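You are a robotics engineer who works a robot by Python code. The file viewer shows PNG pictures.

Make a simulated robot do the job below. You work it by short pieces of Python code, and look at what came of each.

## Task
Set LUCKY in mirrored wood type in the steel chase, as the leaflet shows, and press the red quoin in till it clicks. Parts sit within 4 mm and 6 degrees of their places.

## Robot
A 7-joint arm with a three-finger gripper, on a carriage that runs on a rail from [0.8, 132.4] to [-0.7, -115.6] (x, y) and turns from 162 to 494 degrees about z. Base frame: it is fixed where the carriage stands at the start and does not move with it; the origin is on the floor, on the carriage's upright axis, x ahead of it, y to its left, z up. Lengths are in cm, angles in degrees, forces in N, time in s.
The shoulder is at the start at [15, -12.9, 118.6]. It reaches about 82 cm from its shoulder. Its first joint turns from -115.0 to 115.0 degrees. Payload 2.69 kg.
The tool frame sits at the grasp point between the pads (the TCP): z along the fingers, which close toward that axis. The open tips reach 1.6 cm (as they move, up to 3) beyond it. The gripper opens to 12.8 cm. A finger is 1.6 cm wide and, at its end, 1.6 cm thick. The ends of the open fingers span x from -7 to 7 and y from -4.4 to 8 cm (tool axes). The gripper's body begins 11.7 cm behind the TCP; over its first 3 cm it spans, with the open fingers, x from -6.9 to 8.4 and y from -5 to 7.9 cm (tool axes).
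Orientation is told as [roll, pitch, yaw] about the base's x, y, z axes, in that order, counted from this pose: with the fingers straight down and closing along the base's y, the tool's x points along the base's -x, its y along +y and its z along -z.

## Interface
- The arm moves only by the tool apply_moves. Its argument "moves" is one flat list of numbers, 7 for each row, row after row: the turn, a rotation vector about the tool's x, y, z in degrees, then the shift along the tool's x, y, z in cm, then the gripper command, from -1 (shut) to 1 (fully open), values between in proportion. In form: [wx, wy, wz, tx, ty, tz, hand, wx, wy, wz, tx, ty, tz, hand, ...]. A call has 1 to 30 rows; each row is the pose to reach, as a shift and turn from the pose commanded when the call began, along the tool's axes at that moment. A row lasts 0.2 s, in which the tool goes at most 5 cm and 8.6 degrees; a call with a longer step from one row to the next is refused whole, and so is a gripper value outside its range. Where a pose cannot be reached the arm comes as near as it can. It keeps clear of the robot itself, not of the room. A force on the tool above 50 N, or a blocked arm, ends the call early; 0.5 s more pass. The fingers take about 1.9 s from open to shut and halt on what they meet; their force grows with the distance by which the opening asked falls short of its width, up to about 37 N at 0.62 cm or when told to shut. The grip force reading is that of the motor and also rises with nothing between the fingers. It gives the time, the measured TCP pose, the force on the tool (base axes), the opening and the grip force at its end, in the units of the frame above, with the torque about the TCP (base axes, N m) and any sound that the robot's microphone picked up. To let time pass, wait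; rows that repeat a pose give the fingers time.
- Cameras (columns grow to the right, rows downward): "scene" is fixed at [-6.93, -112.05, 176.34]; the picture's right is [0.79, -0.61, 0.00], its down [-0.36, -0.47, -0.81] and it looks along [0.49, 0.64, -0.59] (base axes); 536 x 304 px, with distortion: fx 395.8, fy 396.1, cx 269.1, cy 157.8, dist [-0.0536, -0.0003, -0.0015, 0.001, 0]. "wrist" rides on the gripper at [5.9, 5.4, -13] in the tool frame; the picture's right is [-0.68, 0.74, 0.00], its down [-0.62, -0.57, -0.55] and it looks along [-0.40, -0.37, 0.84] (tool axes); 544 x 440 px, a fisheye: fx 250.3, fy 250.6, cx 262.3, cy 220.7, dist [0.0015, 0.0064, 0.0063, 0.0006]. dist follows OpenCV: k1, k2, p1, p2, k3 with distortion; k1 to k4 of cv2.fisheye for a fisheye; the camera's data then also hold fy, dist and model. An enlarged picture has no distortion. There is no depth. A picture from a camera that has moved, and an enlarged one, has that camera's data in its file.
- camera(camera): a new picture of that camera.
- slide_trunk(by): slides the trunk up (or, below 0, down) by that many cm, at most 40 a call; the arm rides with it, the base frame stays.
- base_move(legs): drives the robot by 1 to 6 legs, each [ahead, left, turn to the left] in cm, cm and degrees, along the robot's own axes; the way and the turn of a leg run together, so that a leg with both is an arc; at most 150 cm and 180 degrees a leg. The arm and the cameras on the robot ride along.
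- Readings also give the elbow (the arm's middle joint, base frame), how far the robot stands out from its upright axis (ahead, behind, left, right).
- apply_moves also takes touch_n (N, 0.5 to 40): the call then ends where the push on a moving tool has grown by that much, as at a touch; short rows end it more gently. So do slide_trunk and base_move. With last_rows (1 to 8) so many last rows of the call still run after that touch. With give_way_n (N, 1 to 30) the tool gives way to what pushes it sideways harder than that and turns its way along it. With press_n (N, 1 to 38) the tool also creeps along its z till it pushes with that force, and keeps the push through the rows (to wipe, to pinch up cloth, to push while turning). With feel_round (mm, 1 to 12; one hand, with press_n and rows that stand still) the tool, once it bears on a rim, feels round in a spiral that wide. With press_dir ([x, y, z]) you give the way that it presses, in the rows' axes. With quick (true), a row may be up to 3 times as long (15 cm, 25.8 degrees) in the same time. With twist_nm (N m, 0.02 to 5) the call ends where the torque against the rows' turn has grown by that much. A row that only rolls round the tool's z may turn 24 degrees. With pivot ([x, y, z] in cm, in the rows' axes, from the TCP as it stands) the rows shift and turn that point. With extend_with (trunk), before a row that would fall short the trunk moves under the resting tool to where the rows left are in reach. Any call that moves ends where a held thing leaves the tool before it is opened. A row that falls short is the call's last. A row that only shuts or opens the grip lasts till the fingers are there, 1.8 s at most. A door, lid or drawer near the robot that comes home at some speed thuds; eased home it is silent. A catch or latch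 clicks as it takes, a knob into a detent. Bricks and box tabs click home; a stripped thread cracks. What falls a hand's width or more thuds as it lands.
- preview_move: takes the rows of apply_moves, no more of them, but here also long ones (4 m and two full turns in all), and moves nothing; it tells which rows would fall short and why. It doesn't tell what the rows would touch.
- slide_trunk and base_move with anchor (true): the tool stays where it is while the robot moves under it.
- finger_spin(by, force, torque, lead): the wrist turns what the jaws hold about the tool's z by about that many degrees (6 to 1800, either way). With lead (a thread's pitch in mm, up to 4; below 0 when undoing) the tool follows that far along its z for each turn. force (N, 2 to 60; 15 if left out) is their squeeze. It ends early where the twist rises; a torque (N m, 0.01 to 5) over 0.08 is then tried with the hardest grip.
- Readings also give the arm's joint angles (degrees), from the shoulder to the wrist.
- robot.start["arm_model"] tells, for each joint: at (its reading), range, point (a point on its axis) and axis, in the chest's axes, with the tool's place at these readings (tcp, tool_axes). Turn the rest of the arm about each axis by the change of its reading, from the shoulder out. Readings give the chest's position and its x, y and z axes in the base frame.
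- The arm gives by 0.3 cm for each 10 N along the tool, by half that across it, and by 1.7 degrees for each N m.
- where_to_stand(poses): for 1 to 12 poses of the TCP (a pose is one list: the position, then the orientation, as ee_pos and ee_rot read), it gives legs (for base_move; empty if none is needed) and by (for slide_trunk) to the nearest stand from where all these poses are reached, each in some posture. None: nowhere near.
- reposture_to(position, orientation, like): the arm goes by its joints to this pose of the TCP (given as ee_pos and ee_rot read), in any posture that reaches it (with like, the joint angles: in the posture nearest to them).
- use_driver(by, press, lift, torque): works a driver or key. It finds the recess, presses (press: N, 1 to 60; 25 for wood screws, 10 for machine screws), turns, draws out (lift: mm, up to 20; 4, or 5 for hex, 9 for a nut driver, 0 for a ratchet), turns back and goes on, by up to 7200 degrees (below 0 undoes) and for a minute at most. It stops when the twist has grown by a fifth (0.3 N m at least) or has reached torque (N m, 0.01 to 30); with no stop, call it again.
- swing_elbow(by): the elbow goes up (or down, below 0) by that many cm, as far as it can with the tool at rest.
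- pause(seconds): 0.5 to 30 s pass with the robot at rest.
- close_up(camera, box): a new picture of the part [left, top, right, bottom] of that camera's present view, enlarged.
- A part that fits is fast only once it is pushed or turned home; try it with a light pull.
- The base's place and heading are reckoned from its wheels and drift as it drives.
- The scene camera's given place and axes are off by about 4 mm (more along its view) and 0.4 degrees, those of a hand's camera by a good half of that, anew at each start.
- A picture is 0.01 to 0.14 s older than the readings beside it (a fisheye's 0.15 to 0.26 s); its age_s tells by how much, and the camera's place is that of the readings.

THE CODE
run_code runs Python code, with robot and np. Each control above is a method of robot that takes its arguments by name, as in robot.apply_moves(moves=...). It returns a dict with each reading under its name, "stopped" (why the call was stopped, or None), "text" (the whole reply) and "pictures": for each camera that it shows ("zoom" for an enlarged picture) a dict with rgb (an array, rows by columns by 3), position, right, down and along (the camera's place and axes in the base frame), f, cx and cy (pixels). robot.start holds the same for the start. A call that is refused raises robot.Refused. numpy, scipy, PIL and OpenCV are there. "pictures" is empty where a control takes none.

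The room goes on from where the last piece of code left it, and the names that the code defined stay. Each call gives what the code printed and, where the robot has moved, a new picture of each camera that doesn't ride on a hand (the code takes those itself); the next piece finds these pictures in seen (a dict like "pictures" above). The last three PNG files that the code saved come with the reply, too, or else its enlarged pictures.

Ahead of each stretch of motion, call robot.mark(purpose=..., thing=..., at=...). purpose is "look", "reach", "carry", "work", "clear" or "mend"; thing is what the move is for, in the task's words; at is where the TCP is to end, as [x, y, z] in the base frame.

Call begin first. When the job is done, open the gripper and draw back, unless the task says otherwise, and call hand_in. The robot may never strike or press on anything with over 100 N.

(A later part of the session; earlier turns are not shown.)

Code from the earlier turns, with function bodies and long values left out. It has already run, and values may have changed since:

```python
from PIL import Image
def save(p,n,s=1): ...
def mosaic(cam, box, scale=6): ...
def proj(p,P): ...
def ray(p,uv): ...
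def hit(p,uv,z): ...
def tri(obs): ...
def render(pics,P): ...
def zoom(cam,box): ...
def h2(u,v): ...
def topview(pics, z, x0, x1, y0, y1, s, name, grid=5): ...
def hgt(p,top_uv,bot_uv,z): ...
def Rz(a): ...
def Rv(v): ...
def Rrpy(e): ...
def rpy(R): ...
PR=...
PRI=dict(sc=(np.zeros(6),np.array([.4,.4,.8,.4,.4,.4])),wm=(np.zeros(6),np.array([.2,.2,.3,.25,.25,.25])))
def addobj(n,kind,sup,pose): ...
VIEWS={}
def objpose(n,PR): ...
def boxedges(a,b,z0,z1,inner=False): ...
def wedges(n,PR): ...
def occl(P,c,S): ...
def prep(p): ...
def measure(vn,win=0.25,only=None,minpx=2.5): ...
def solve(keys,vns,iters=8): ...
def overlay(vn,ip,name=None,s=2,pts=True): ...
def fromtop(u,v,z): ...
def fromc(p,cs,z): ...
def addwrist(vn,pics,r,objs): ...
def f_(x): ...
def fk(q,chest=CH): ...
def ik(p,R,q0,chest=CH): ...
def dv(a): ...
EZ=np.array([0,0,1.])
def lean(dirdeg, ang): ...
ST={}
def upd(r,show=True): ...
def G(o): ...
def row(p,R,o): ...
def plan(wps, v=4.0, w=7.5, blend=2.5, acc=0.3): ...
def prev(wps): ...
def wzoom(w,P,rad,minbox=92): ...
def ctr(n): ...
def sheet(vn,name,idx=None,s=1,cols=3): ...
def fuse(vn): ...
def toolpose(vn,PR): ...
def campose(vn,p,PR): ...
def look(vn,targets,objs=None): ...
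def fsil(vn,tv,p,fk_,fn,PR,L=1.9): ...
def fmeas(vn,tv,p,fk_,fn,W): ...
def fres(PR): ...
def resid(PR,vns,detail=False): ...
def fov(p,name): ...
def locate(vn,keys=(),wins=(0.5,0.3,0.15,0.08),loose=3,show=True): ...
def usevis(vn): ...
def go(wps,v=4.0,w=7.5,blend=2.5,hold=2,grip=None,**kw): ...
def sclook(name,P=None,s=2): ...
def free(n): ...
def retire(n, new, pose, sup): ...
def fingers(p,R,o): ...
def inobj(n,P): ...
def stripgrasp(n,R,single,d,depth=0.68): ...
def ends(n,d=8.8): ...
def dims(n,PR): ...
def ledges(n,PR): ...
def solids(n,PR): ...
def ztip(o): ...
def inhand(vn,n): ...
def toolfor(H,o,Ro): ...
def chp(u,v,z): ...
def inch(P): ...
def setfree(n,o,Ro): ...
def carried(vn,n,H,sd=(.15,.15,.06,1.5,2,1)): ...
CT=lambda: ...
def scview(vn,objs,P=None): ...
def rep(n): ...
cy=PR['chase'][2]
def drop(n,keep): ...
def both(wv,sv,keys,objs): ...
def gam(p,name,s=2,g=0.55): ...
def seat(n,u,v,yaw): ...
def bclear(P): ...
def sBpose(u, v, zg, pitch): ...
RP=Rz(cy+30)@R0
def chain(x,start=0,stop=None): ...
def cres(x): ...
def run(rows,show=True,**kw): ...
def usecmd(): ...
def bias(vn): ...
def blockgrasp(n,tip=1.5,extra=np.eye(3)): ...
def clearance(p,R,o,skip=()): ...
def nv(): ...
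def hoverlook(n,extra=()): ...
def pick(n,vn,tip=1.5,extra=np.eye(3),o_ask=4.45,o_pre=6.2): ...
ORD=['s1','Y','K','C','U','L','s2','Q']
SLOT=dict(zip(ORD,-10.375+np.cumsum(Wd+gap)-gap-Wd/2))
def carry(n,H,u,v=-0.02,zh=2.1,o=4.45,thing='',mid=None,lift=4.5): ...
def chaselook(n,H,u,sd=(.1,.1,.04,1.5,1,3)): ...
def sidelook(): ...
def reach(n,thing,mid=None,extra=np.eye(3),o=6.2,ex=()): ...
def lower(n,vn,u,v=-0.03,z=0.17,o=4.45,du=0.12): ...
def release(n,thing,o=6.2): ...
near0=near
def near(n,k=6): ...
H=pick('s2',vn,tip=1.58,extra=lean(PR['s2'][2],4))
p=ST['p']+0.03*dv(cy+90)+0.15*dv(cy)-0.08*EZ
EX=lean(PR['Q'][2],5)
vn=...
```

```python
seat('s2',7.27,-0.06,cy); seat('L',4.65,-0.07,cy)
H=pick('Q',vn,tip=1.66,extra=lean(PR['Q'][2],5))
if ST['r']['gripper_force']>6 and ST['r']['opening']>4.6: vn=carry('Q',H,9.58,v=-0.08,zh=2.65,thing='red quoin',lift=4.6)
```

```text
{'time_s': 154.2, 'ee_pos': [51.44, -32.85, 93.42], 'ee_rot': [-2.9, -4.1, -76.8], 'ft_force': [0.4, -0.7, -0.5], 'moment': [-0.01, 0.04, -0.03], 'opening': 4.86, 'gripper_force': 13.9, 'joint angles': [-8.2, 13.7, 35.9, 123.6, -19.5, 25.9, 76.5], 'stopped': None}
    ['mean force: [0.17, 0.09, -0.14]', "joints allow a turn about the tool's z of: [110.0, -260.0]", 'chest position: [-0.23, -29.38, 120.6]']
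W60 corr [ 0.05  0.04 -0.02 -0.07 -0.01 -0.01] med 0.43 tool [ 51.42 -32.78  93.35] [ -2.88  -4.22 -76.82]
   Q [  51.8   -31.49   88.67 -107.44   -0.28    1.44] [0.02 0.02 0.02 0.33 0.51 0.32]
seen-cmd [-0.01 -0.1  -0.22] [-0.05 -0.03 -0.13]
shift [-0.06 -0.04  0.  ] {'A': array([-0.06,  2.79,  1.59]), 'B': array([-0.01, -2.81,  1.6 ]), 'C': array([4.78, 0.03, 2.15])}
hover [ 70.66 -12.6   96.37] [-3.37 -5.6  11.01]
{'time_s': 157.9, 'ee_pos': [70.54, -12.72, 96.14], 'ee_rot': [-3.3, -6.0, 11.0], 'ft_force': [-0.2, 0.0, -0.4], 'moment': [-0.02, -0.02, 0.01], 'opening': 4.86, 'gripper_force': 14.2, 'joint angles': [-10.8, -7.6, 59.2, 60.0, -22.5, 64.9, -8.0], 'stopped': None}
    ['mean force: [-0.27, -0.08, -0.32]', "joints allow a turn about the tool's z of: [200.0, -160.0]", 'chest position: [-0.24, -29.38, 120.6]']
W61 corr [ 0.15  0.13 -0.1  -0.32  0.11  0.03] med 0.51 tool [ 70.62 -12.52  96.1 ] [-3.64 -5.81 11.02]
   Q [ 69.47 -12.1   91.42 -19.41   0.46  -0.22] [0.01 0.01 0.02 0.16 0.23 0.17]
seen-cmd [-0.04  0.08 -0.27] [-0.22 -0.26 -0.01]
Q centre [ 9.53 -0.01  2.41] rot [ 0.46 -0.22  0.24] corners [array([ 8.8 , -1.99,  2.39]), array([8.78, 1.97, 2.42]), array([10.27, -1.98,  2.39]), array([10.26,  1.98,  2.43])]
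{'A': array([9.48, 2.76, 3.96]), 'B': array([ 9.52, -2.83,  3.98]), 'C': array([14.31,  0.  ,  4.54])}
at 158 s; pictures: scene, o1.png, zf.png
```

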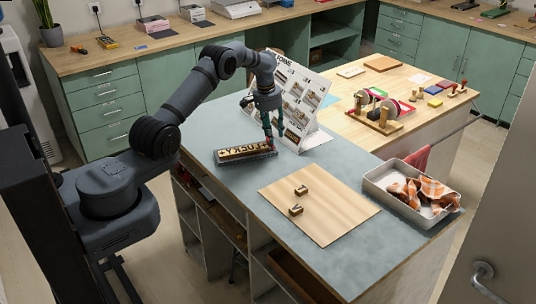

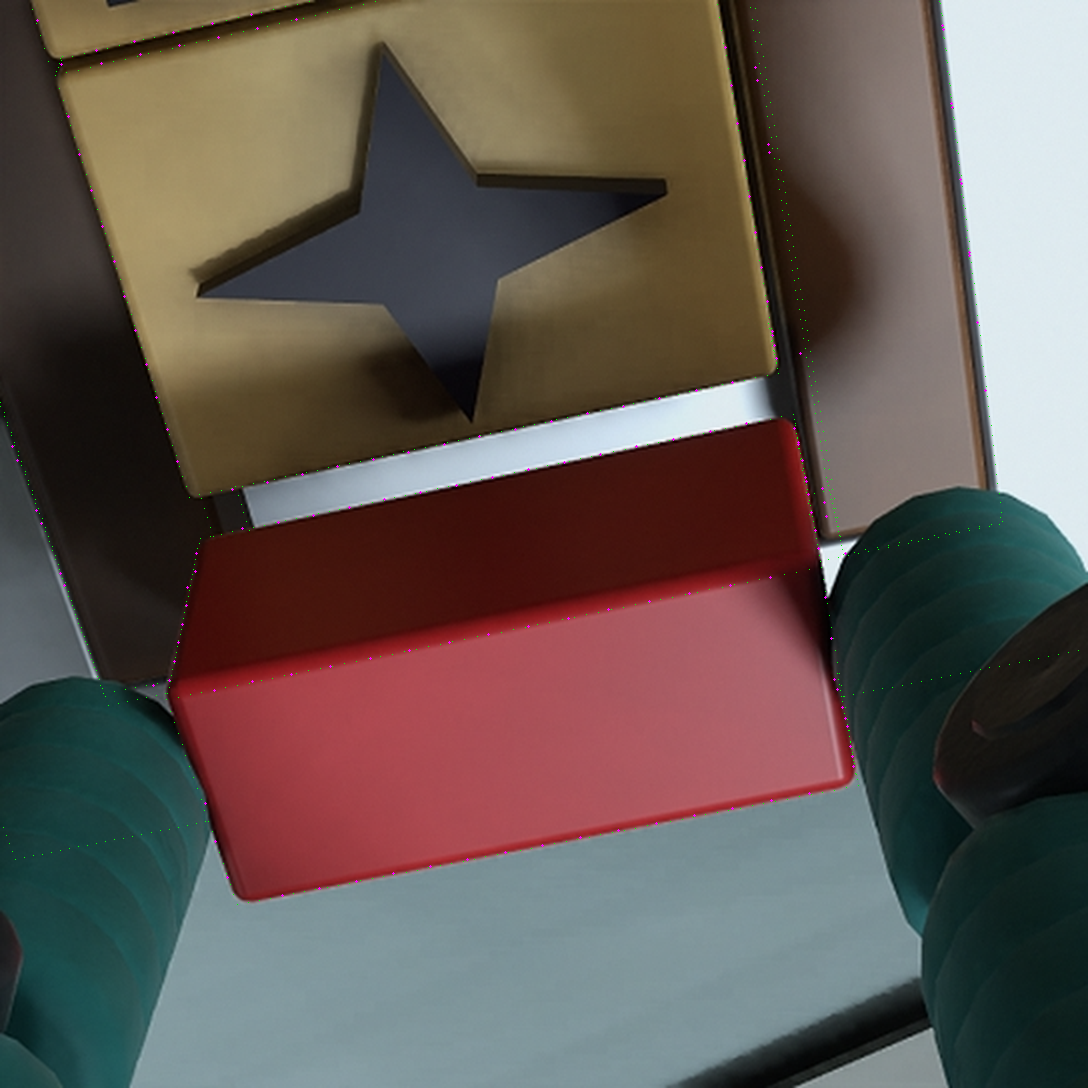

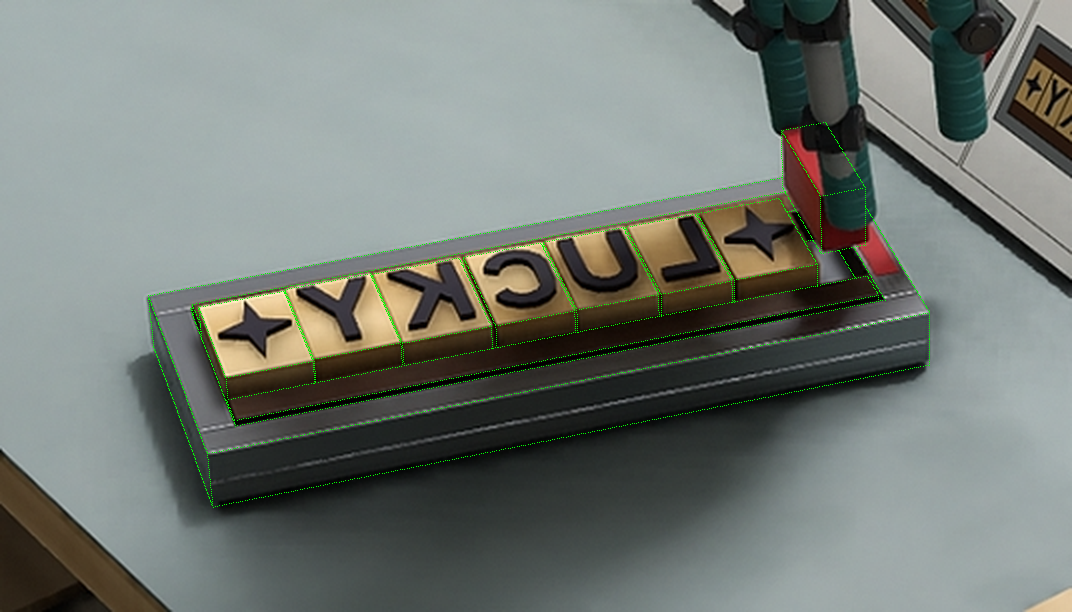

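```python
H=inhand(vn,'Q'); usevis(vn); Ro=objpose('Q',PR)[1]
pT,RT=toolfor(H,chp(9.52,0.0,0.12),Ro)
go([(pT,RT,4.45)],v=0.35,hold=3,touch_n=5)
vn=chaselook('Q',H,9.5,(.05,.05,.08,.5,.3,.6))
```

```text
{'time_s': 160.5, 'ee_pos': [70.75, -12.68, 94.1], 'ee_rot': [-3.3, -6.0, 10.9], 'ft_force': [0.8, 0.4, 0.3], 'moment': [-0.01, 0.0, 0.03], 'opening': 4.86, 'gripper_force': 14.7, 'joint angles': [-10.7, -7.6, 61.6, 60.5, -21.6, 61.4, -6.5], 'stopped': None}
    ['mean force: [0.27, -0.18, -0.17]', "joints allow a turn about the tool's z of: [190.0, -160.0]", 'chest position: [-0.22, -29.38, 120.6]']
W62 corr [-0.11  0.13 -0.01 -0.52 -1.08 -0.03] med 0.7 tool [ 70.52 -12.53  94.03] [-3.98 -7.01 10.91]
   Q [ 69.48 -12.19  89.07 -19.43   0.88   0.51] [0.02 0.01 0.02 0.16 0.19 0.31]
seen-cmd [-0.12  0.05 -0.06] [-0.33 -1.5  -0.17]
Q centre [ 9.58 -0.09  0.06] rot [0.88 0.51 0.22] corners [array([ 8.84, -2.07,  0.03]), array([8.83, 1.88, 0.09]), array([10.32, -2.07,  0.02]), array([10.31,  1.89,  0.08])]
{'A': array([9.46, 2.74, 1.87]), 'B': array([ 9.49, -2.86,  1.87]), 'C': array([14.27, -0.03,  2.55])}
at 161 s; pictures: scene, o1.png, zf.png
```

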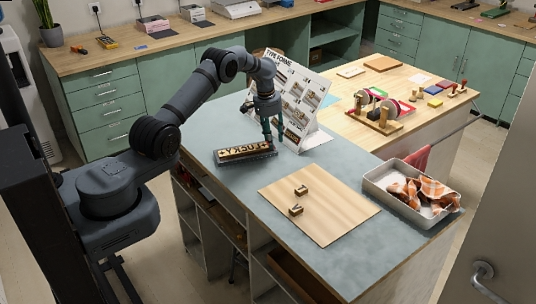

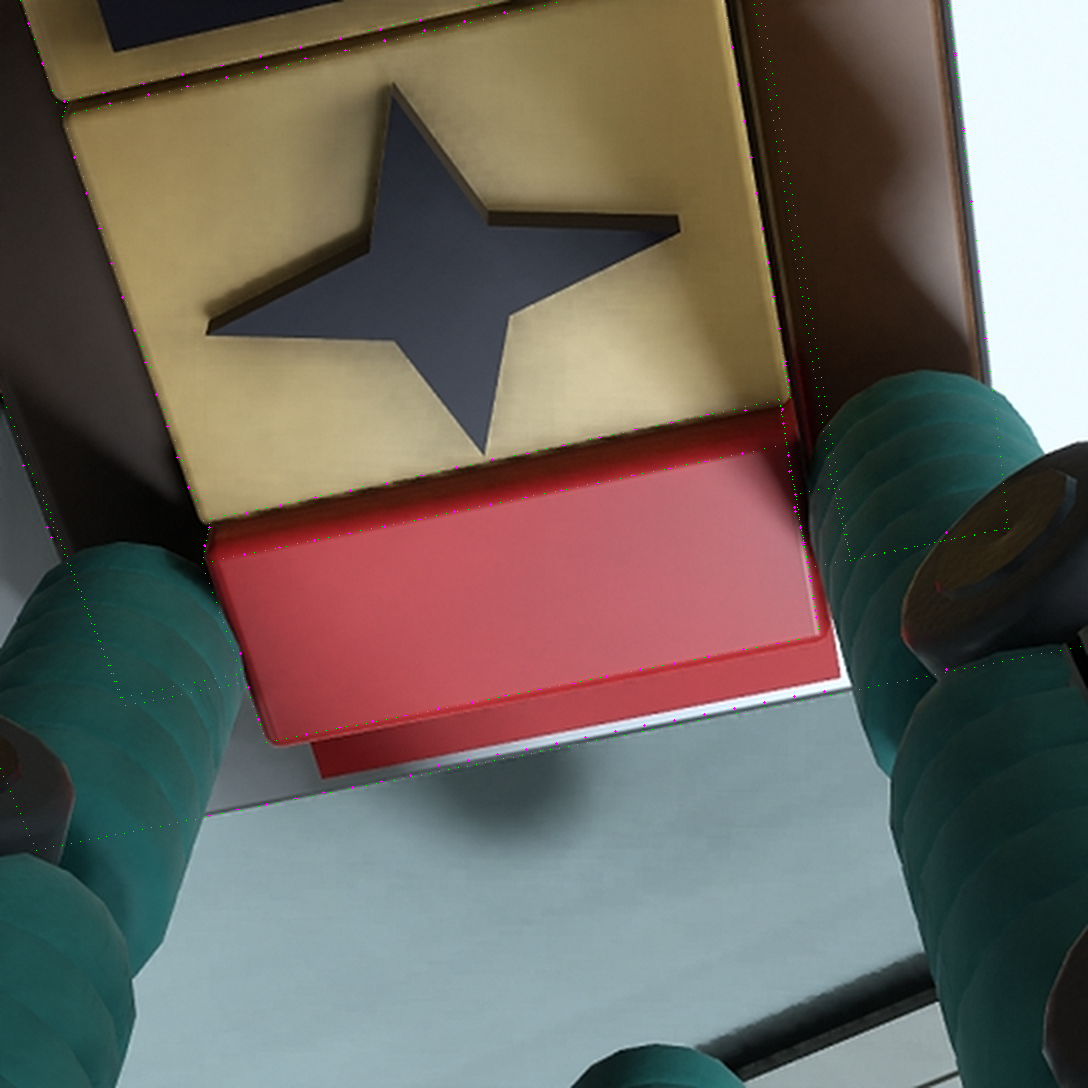

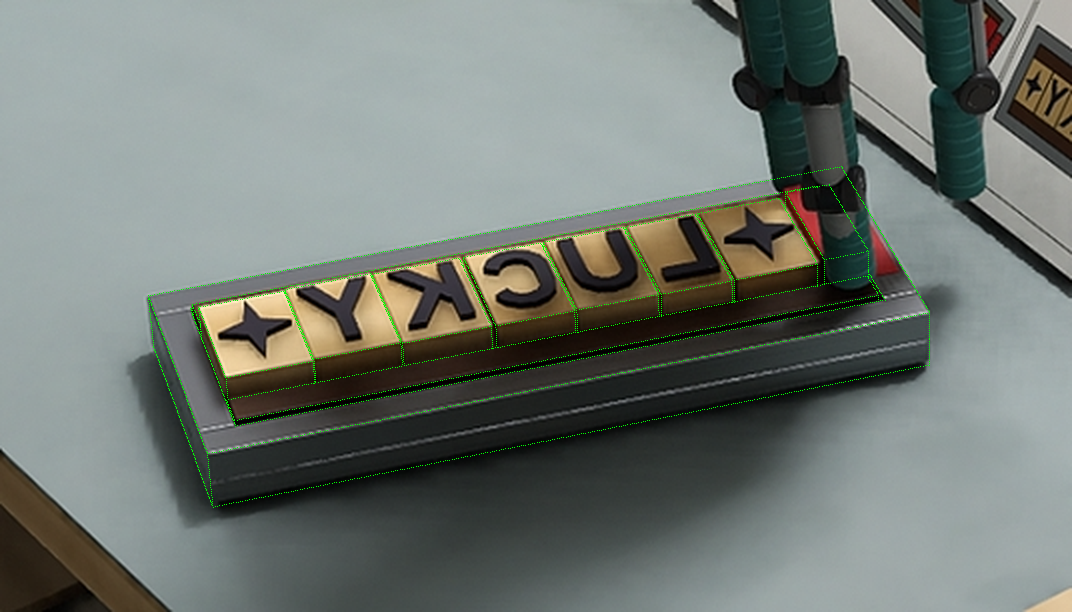

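```python
usecmd(); pq=ST['p'].copy(); Rq=ST['R'].copy()
robot.mark(purpose='work',thing='red quoin',at=[float(x) for x in pq-[0,0,0.3]])
r=run([row(pq,Rq,4.1)]+[row(pq-[0,0,d],Rq,4.1) for d in (0.12,0.25,0.38,0.5,0.62,0.75,0.75,0.75,0.75)],touch_n=24)
print(r['text'])
ST['w']=robot.camera(camera='wrist')['pictures']['wrist']; gam(wzoom(ST['w'],chp(9.5,0,1.8),3.6),'o1.png',2,0.8); sclook('zf.png',chp(0,0,1));
```

```text
{'time_s': 162.9, 'ee_pos': [70.66, -12.43, 93.73], 'ee_rot': [-3.4, -5.6, 10.8], 'ft_force': [-1.4, 1.0, 11.7], 'moment': [-0.11, 0.3, -0.04], 'opening': 4.79, 'gripper_force': 34.7, 'joint angles': [-11.0, -7.3, 62.8, 58.4, -22.0, 63.0, -7.1], 'stopped': None}
    ['mean force: [0.08, 0.71, 11.9]', "joints allow a turn about the tool's z of: [190.0, -160.0]", 'chest position: [-0.34, -29.36, 120.61]', 'heard: snap']
time_s: 162.9
ee_pos: [70.66, -12.43, 93.73]
ee_rot: [-3.4, -5.6, 10.8]
ft_force: [-1.4, 1.0, 11.7]
mean force: [0.08, 0.71, 11.9]
moment: [-0.11, 0.3, -0.04]
opening: 4.79
gripper_force: 34.7
joint angles: [-11.0, -7.3, 62.8, 58.4, -22.0, 63.0, -7.1]
elbow: [46.86, -17.9, 130.74]
joints allow a turn about the tool's z of: [190.0, -160.0]
trunk travel left (down, up): [-82.3, 16.7]
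robot x, y, heading: [-0.4, -29.18, -0.7]
stands out: [75.7, 21.8, 182.8, 107.3]
chest position: [-0.34, -29.36, 120.61]
chest axes: [[1.0, -0.0071, 0.0014], [0.0071, 1.0, 0.0002], [-0.0014, -0.0002, 1.0]]
heard: snap
at 163 s; pictures: scene, o1.png, zf.png
```

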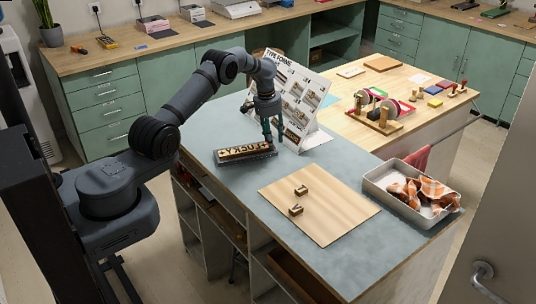

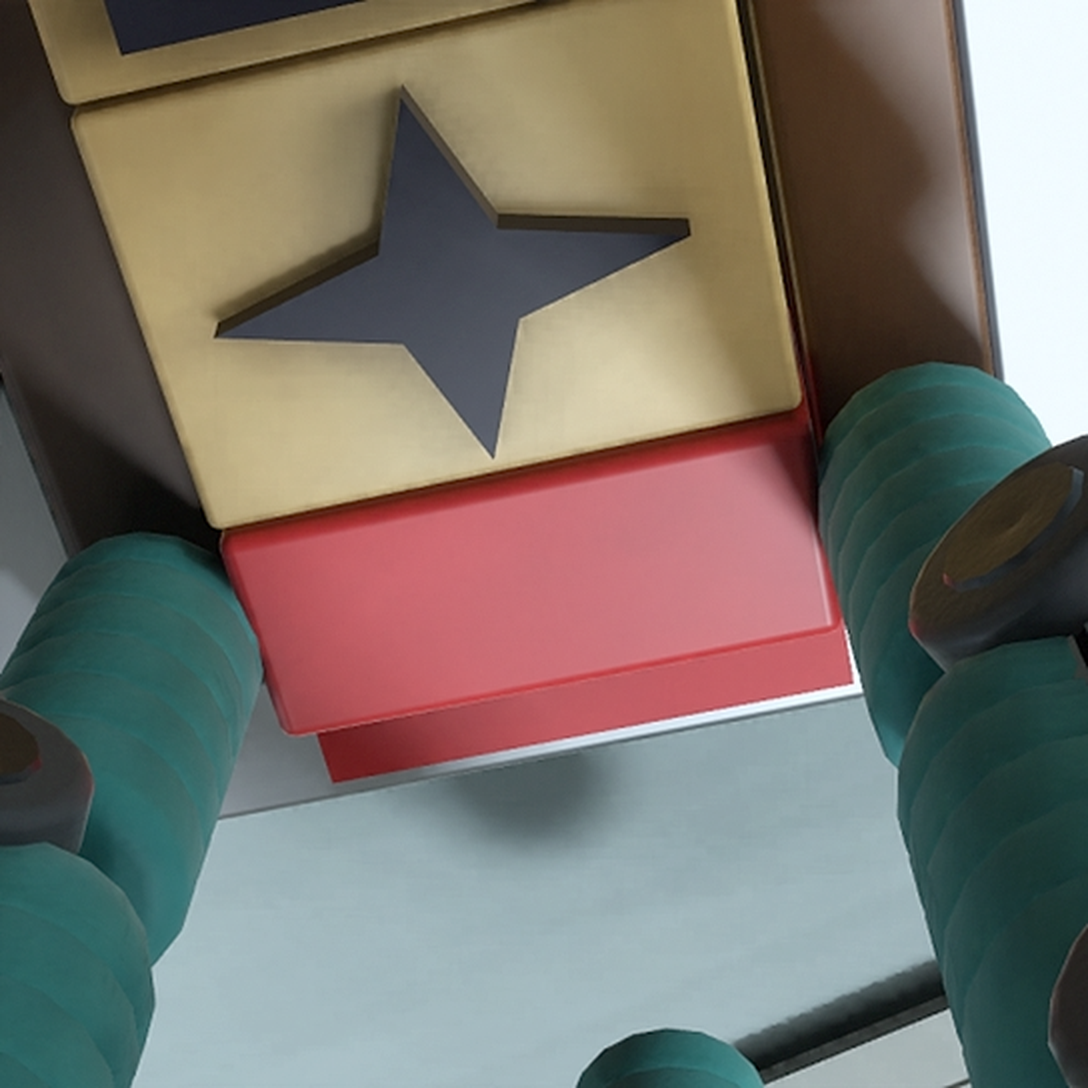

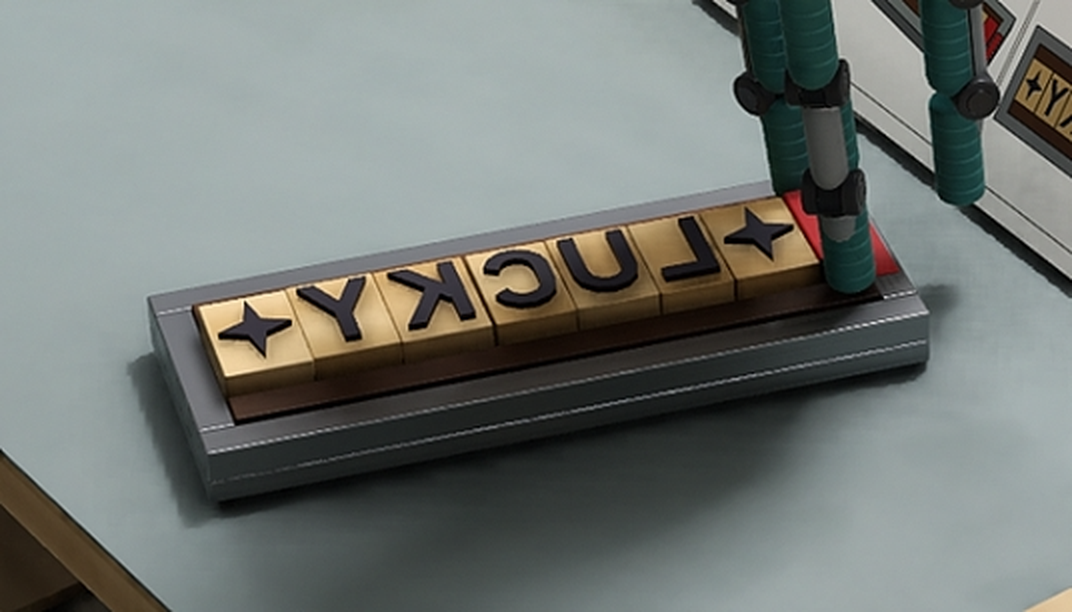

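```python
usecmd()
r=run([row(pq-[0,0,d],Rq,4.1) for d in (0.55,0.35,0.2,0.12,0.12,0.12,0.12,0.12)])
ST['w']=robot.camera(camera='wrist')['pictures']['wrist']; gam(wzoom(ST['w'],chp(9.5,0,1.8),3.6),'o1.png',2,0.8); sclook('zf.png',chp(0,0,1));
```

```text
{'time_s': 164.6, 'ee_pos': [70.68, -12.42, 93.73], 'ee_rot': [-3.4, -5.5, 10.9], 'ft_force': [2.1, 0.7, 0.2], 'moment': [-0.16, 0.12, 0.0], 'opening': 4.79, 'gripper_force': 35.0, 'joint angles': [-11.0, -7.4, 62.4, 59.1, -22.1, 62.7, -6.8], 'stopped': None}
    ['mean force: [1.73, 0.82, 0.66]', "joints allow a turn about the tool's z of: [190.0, -160.0]", 'chest position: [-0.17, -29.41, 120.63]']
at 165 s; pictures: scene, o1.png, zf.png
```

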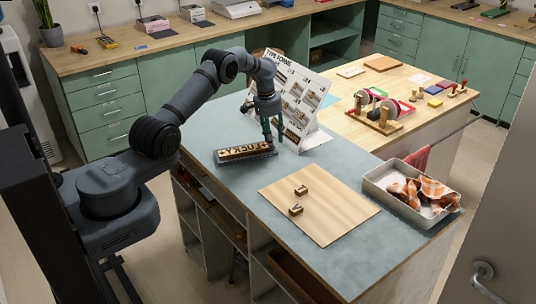

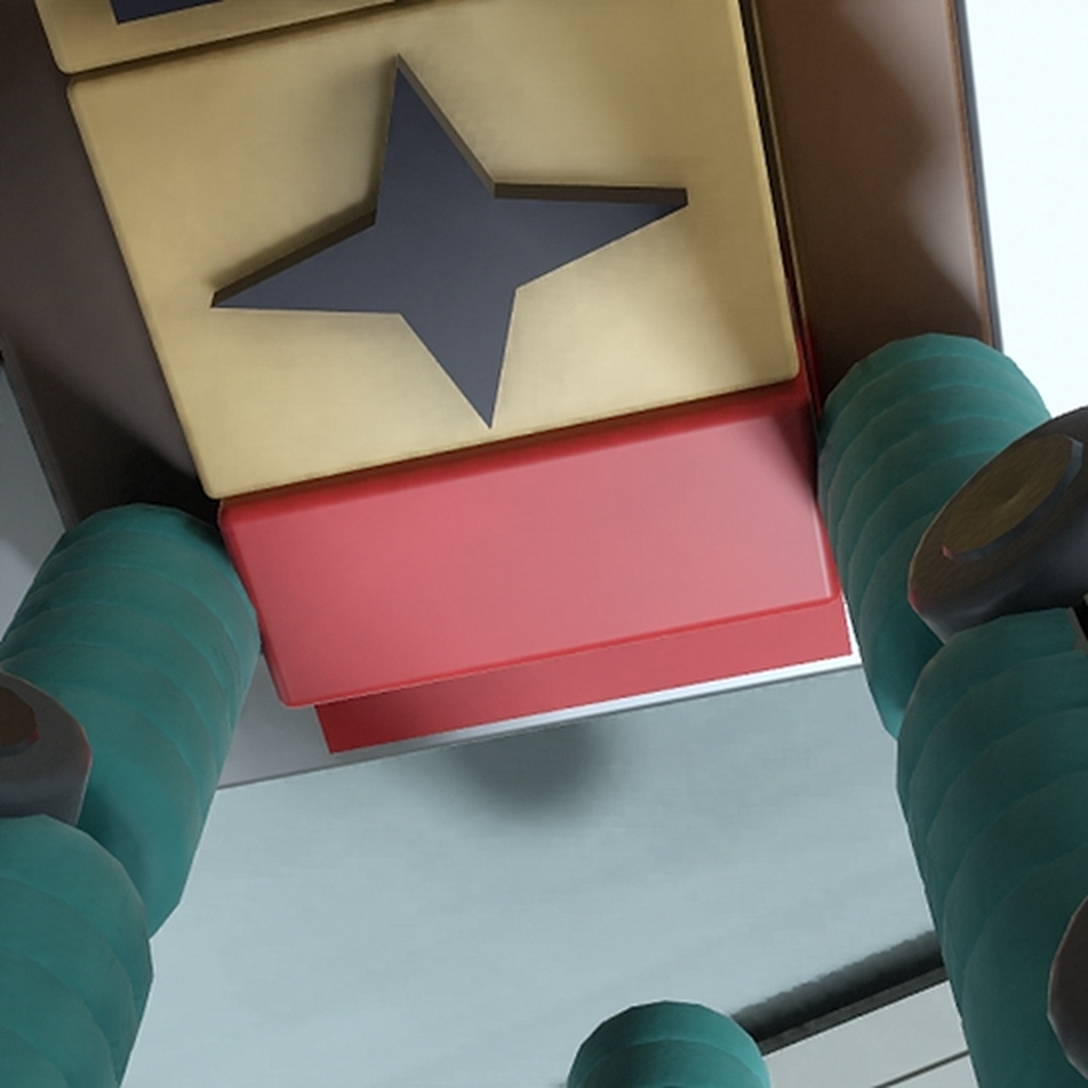

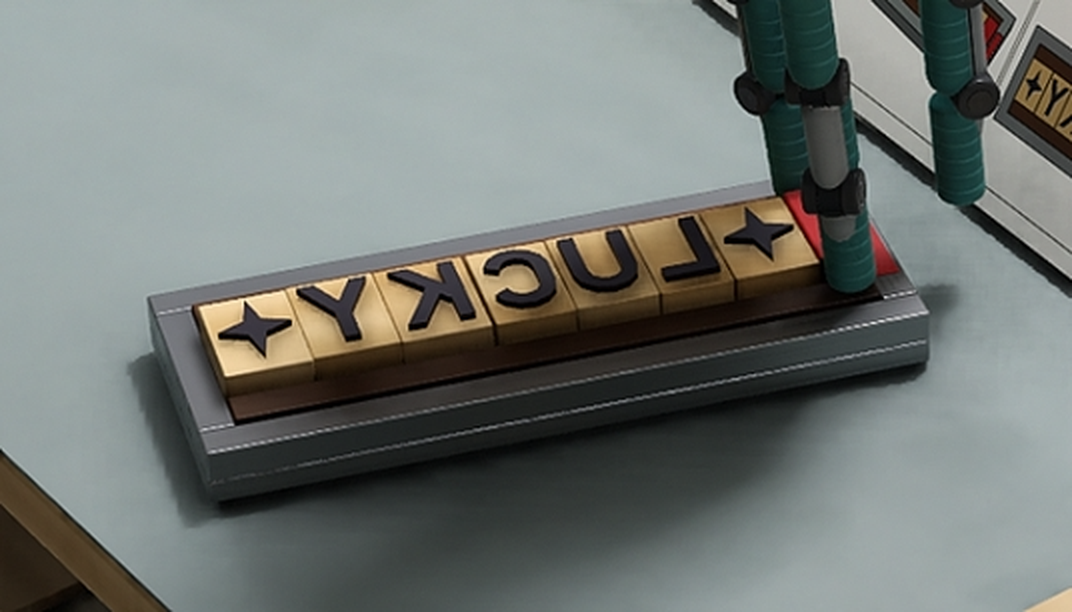

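```python
usecmd()
r=run([row(pq+[0,0,d],Rq,4.1) for d in (0.0,0.1,0.1,0.1,0.1,0.1)])
ST['w']=robot.camera(camera='wrist')['pictures']['wrist']; gam(wzoom(ST['w'],chp(9.5,0,1.8),3.6),'o1.png',2,0.8); sclook('zf.png',chp(0,0,1));
```

```text
{'time_s': 165.9, 'ee_pos': [70.69, -12.42, 93.73], 'ee_rot': [-3.6, -5.5, 11.0], 'ft_force': [0.2, 0.3, -6.0], 'moment': [-0.11, 0.0, -0.03], 'opening': 4.79, 'gripper_force': 34.5, 'joint angles': [-11.0, -7.5, 62.3, 59.2, -22.2, 62.7, -6.7], 'stopped': None}
    ['mean force: [-0.11, 0.42, -6.69]', "joints allow a turn about the tool's z of: [190.0, -160.0]", 'chest position: [-0.1, -29.31, 120.67]']
CMD differs from reading [-0.05 -0.16  0.45]
at 166 s; pictures: scene, o1.png, zf.png
```

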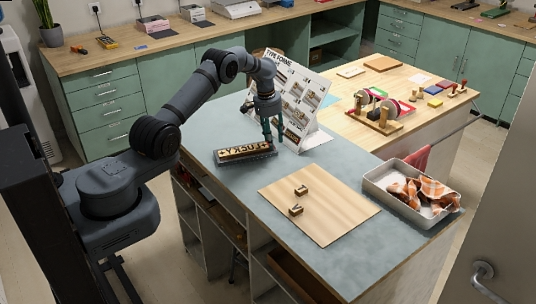

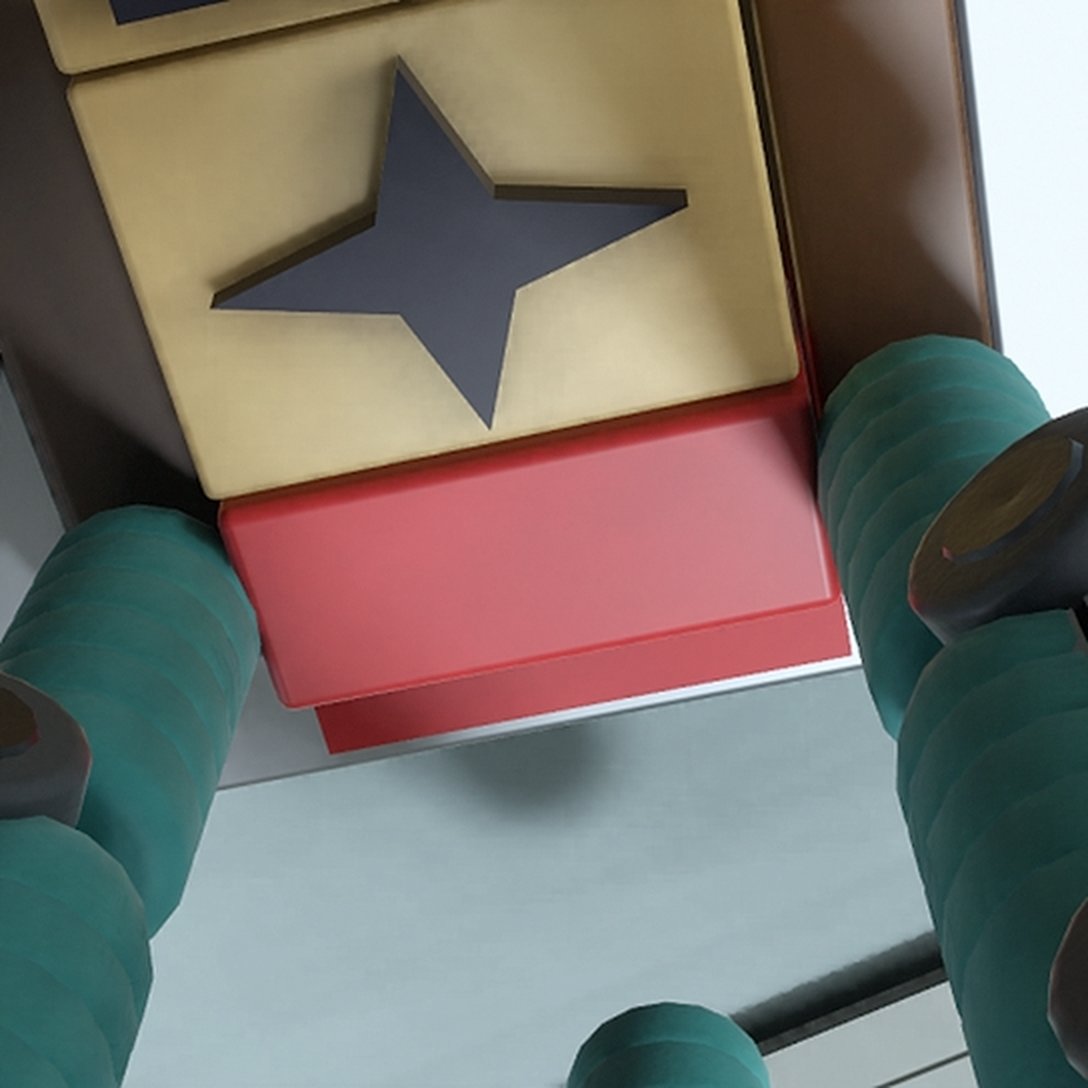

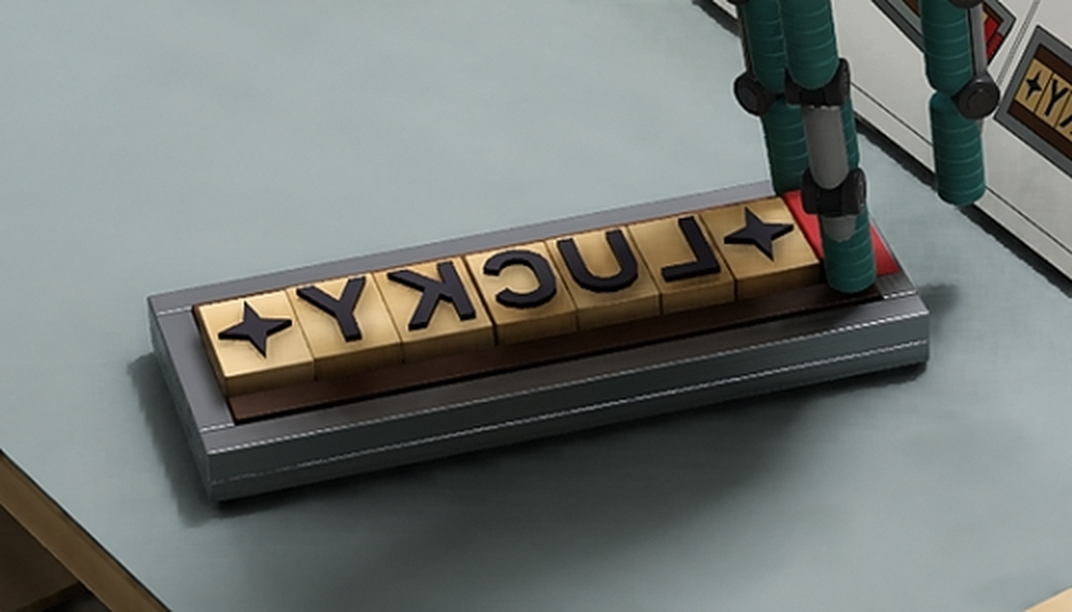

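```python
usecmd(); pe=np.array([55,-7,109.])
robot.mark(purpose='clear',thing='red quoin',at=[float(x) for x in pe])
pr_=pq-[0,0,0.2]
run([row(pr_,Rq,4.1),row(pr_,Rq,5.9),row(pr_,Rq,5.9)])
assert ST['r']['opening']>5.6
go([(pr_+[-0.4,0.15,5],Rq,5.9),(pe,RP,12.8)],hold=3)
seat('Q',9.6,0,cy)
vn=nv(); look(vn,[(chp(u,0,1.5),4.5) for u in (-9,-4.5,0,4.5,9)]+[(ctr('T'),4),(ctr('V'),4)])
scview('Sx',['chase','sA','sB']+ORD)
locate(vn,[],wins=(0.5,0.3,0.15,0.08))
for k in ORD+['sA','sB']: PRI[k]=(PR[k].copy(),np.array([.15,.15,1]))
for w_ in (0.1,0.06):
    measure(vn,w_); measure('Sx',w_); sd,m=solve(ORD+['sA','sB','v_'+vn],[vn,'Sx'])
for k in ORD: print(k,inch(objpose(k,PR)[0]),'off',round(inch(objpose(k,PR)[0])[0]-SLOT[k],2),'yaw',round(PR[k][2]-cy,2))
rep('sA');rep('sB')
VIEWS['Sy']=dict(cam='scene',pics=[sclook('zz.png',ctr('T'))],objs=['T','V','board']); old={k:PR[k].copy() for k in ('T','V','board','chase')}
measure('Sy',0.2); solve(['T','V','board'],['Sy']); solve(['chase'],['Sx']); print({k:PR[k]-old[k] for k in old})
uu,vv_=np.meshgrid(np.linspace(-13,13,1300),np.linspace(5.5,-5.5,550)); o,Rc=objpose('chase',PR)
P=np.stack([uu,vv_,np.full(uu.shape,3.0)],-1)@Rc.T+o
Image.fromarray(render([campose(vn,p,PR) for p in VIEWS[vn]['pics'][:5]],P)).save('final_top.png'); sclook('final_scene.png',chp(0,0,1)); save(ST['w'],'w.png',2)
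```

```text
{'time_s': 167.0, 'ee_pos': [70.7, -12.62, 93.69], 'ee_rot': [-3.4, -5.5, 10.9], 'ft_force': [0.3, -0.4, -0.1], 'moment': [-0.01, 0.01, 0.0], 'opening': 5.88, 'gripper_force': 0.0, 'joint angles': [-10.9, -7.5, 62.3, 59.3, -21.9, 62.3, -6.8], 'stopped': None}
    ['mean force: [0.42, -0.06, 0.13]', "joints allow a turn about the tool's z of: [190.0, -160.0]", 'chest position: [-0.16, -29.33, 120.66]', 'heard: pop']
{'time_s': 169.5, 'ee_pos': [55.04, -7.19, 108.84], 'ee_rot': [-0.1, 0.0, 10.5], 'ft_force': [0.3, 0.0, 0.6], 'moment': [0.0, 0.01, 0.02], 'opening': 12.8, 'gripper_force': 0.2, 'joint angles': [-13.9, -15.1, 27.5, 89.8, -20.6, 73.9, -2.5], 'stopped': None}
    ['mean force: [-0.1, -0.26, 0.24]', "joints allow a turn about the tool's z of: [190.0, -170.0]", 'chest position: [-0.17, -29.34, 120.66]']
W63 corr [-0.    0.2  -0.06 -0.11 -0.19  0.05] med 0.99 tool [ 55.    -6.99 108.83] [-0.22 -0.18 10.56]
s1 [-9.07 -0.05  0.  ] off -0.06 yaw -0.04
Y [-6.27  0.02  0.  ] off -0.1 yaw -0.01
K [-3.42 -0.02  0.  ] off -0.14 yaw 0.0
C [-0.57 -0.04  0.  ] off -0.08 yaw -0.17
U [ 2.11 -0.03  0.  ] off -0.1 yaw -0.25
L [ 4.69 -0.06  0.  ] off -0.1 yaw -0.0
s2 [ 7.33 -0.06  0.  ] off -0.1 yaw 0.06
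Q [ 9.65 -0.03  0.  ] off 0.02 yaw 0.57
sA centre [-0.15 -2.72  0.  ] rot [  0.    0.  179.9] corners [array([10.23, -2.17,  0.  ]), array([10.23, -3.3 ,  0.  ]), array([-10.54,  -2.13,   0.  ]), array([-10.54,  -3.26,   0.  ])]
sB centre [-0.08  2.67  0.  ] rot [ 0.    0.   -0.08] corners [array([-10.46,   2.12,   0.  ]), array([-10.46,   3.26,   0.  ]), array([10.31,  2.09,  0.  ]), array([10.31,  3.23,  0.  ])]
{'T': array([ 0.02,  0.  , -0.22]), 'V': array([-0.  , -0.01,  0.02]), 'board': array([-0.01, -0.03,  0.08]), 'chase': array([ 0.01, -0.01,  0.03])}
at 170 s; pictures: scene, final_top.png, final_scene.png, w.png
```

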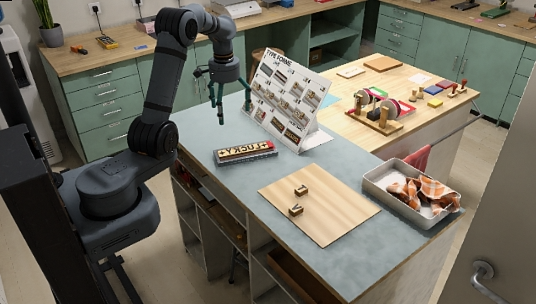

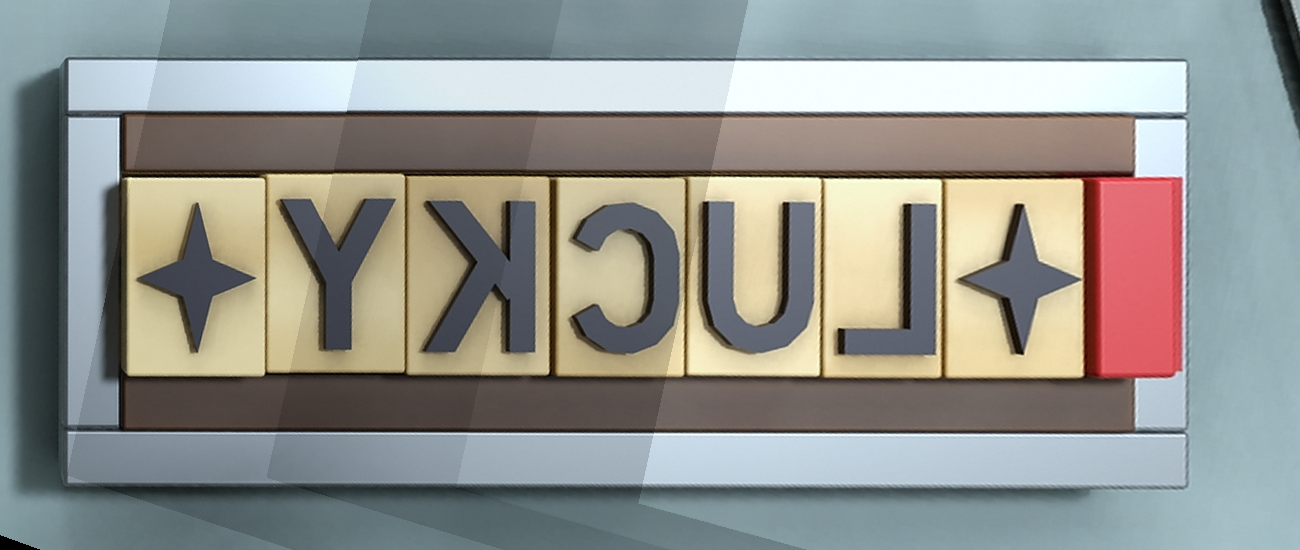

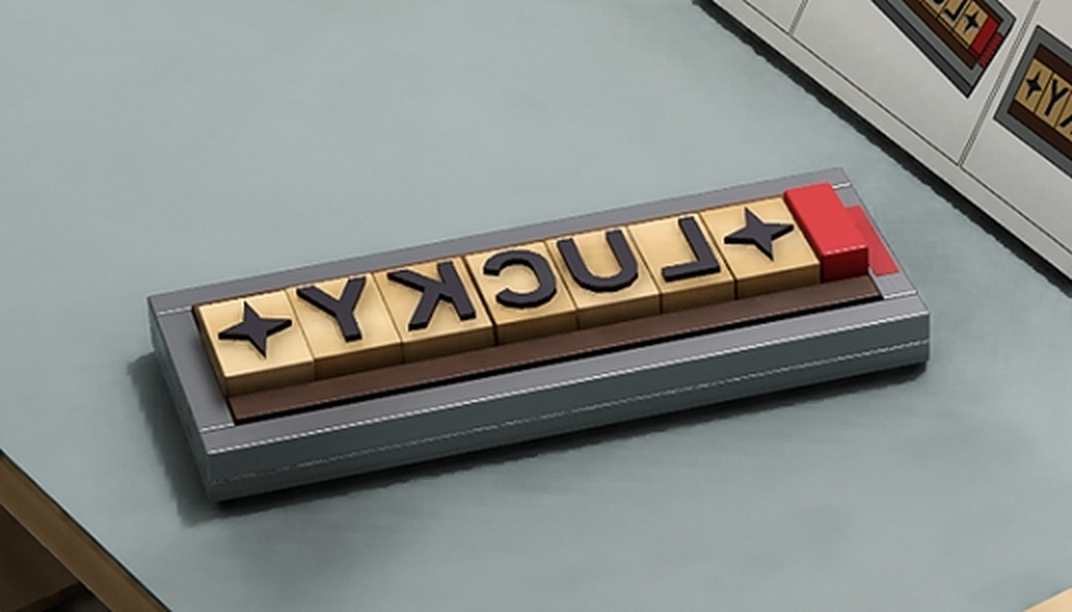

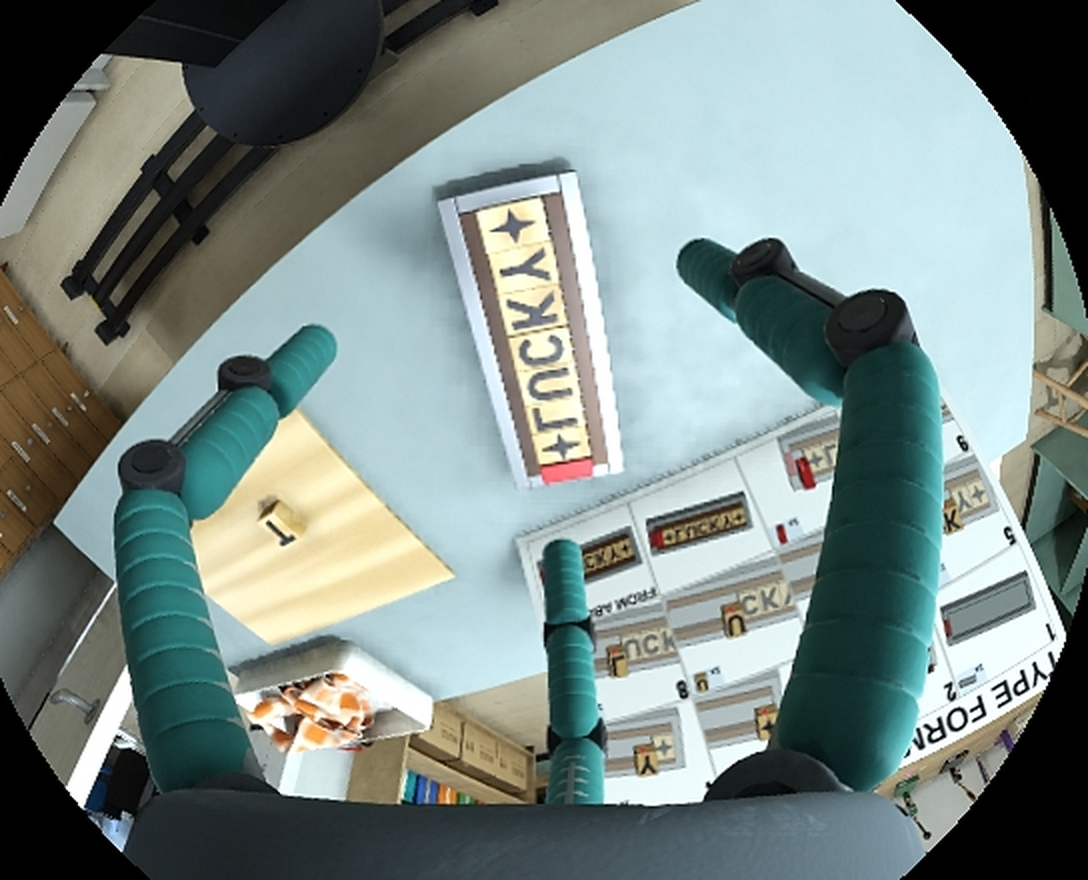

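```python
setfree('Q',chp(9.58,-0.03,0.2),Rz(cy)); PRI['Q']=(PR['Q'].copy(),np.array([.2,.2,.3,2,2,2]))
for w_ in (0.15,0.08,0.06):
    measure(vn,w_); measure('Sx',w_); sd,m=solve(['Q'],[vn,'Sx'])
rep('Q')
usecmd(); robot.mark(purpose='mend',thing='red quoin',at=[float(x) for x in pq])
go([(pq+[-4,1.4,7],Rq,5.9),(pq+[0,0,4.2],Rq,5.9),(pq+[0,0,2.0],Rq,5.9)],v=2.6,blend=1.5,hold=3)
def qlook(z0,sdz=0.15):
    vn=nv(); look(vn,[(chp(9.5,0,1.8),3.6),(chp(5.5,-2.5,1.2),3.2),(chp(5.5,2.5,1.2),3.2),(chp(10,0,1),5.5),(chp(0,0,1),5),(ctr('T'),4)])
    drop('Q',[vn]); scview('Sx',['chase','sA','sB']+ORD); setfree('Q',chp(9.58,-0.03,z0),Rz(cy)); PRI['Q']=(PR['Q'].copy(),np.array([.1,.1,sdz,1,1,1]))
    locate(vn,[],wins=(0.3,0.15,0.08),loose=1.5)
    for w_ in (0.1,0.06):
        measure(vn,w_); measure('Sx',w_); solve(['Q','v_'+vn],[vn,'Sx'])
    rep('Q'); bias(vn); t,R=toolpose(vn,PR); print({k:inch(v) for k,v in fingers(t,R,ST['r']['opening']).items()}); overlay(vn,0,'o1.png'); return vn
vn=qlook(inch(objpose('Q',PR)[0])[2])
```

```text
Q centre [ 9.8  -0.02  0.27] rot [ 0.24 -6.58  0.46] corners [array([ 9.08, -2.01,  0.18]), array([9.05, 1.95, 0.19]), array([10.55, -1.99,  0.35]), array([10.51,  1.96,  0.36])]
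{'time_s': 172.4, 'ee_pos': [70.73, -12.79, 96.06], 'ee_rot': [-3.2, -5.6, 11.0], 'ft_force': [-0.4, -0.2, -1.1], 'moment': [0.03, 0.02, 0.02], 'opening': 5.83, 'gripper_force': 0.0, 'joint angles': [-10.9, -7.1, 60.0, 58.5, -22.6, 66.2, -9.0], 'stopped': None}
    ['mean force: [0.18, -0.24, 0.3]', "joints allow a turn about the tool's z of: [200.0, -160.0]", 'chest position: [-0.17, -29.33, 120.66]']
W64 corr [-0.    0.07  0.01 -0.27 -0.66 -0.05] med 1.3 tool [ 70.63 -12.69  96.15] [-3.6  -6.17 10.95]
Q centre [ 9.54 -0.03  0.16] rot [-0.01  1.06  0.38] corners [array([ 8.82, -2.01,  0.17]), array([8.79, 1.95, 0.17]), array([10.29, -2.  ,  0.14]), array([10.27,  1.96,  0.14])]
seen-cmd [ 0.04 -0.11  0.  ] [-0.1  -0.17 -0.08]
{'A': array([9.33, 3.04, 3.93]), 'B': array([ 9.38, -3.39,  3.95]), 'C': array([14.89, -0.14,  4.59])}
at 172 s; pictures: scene, zf.png, o1.png
```

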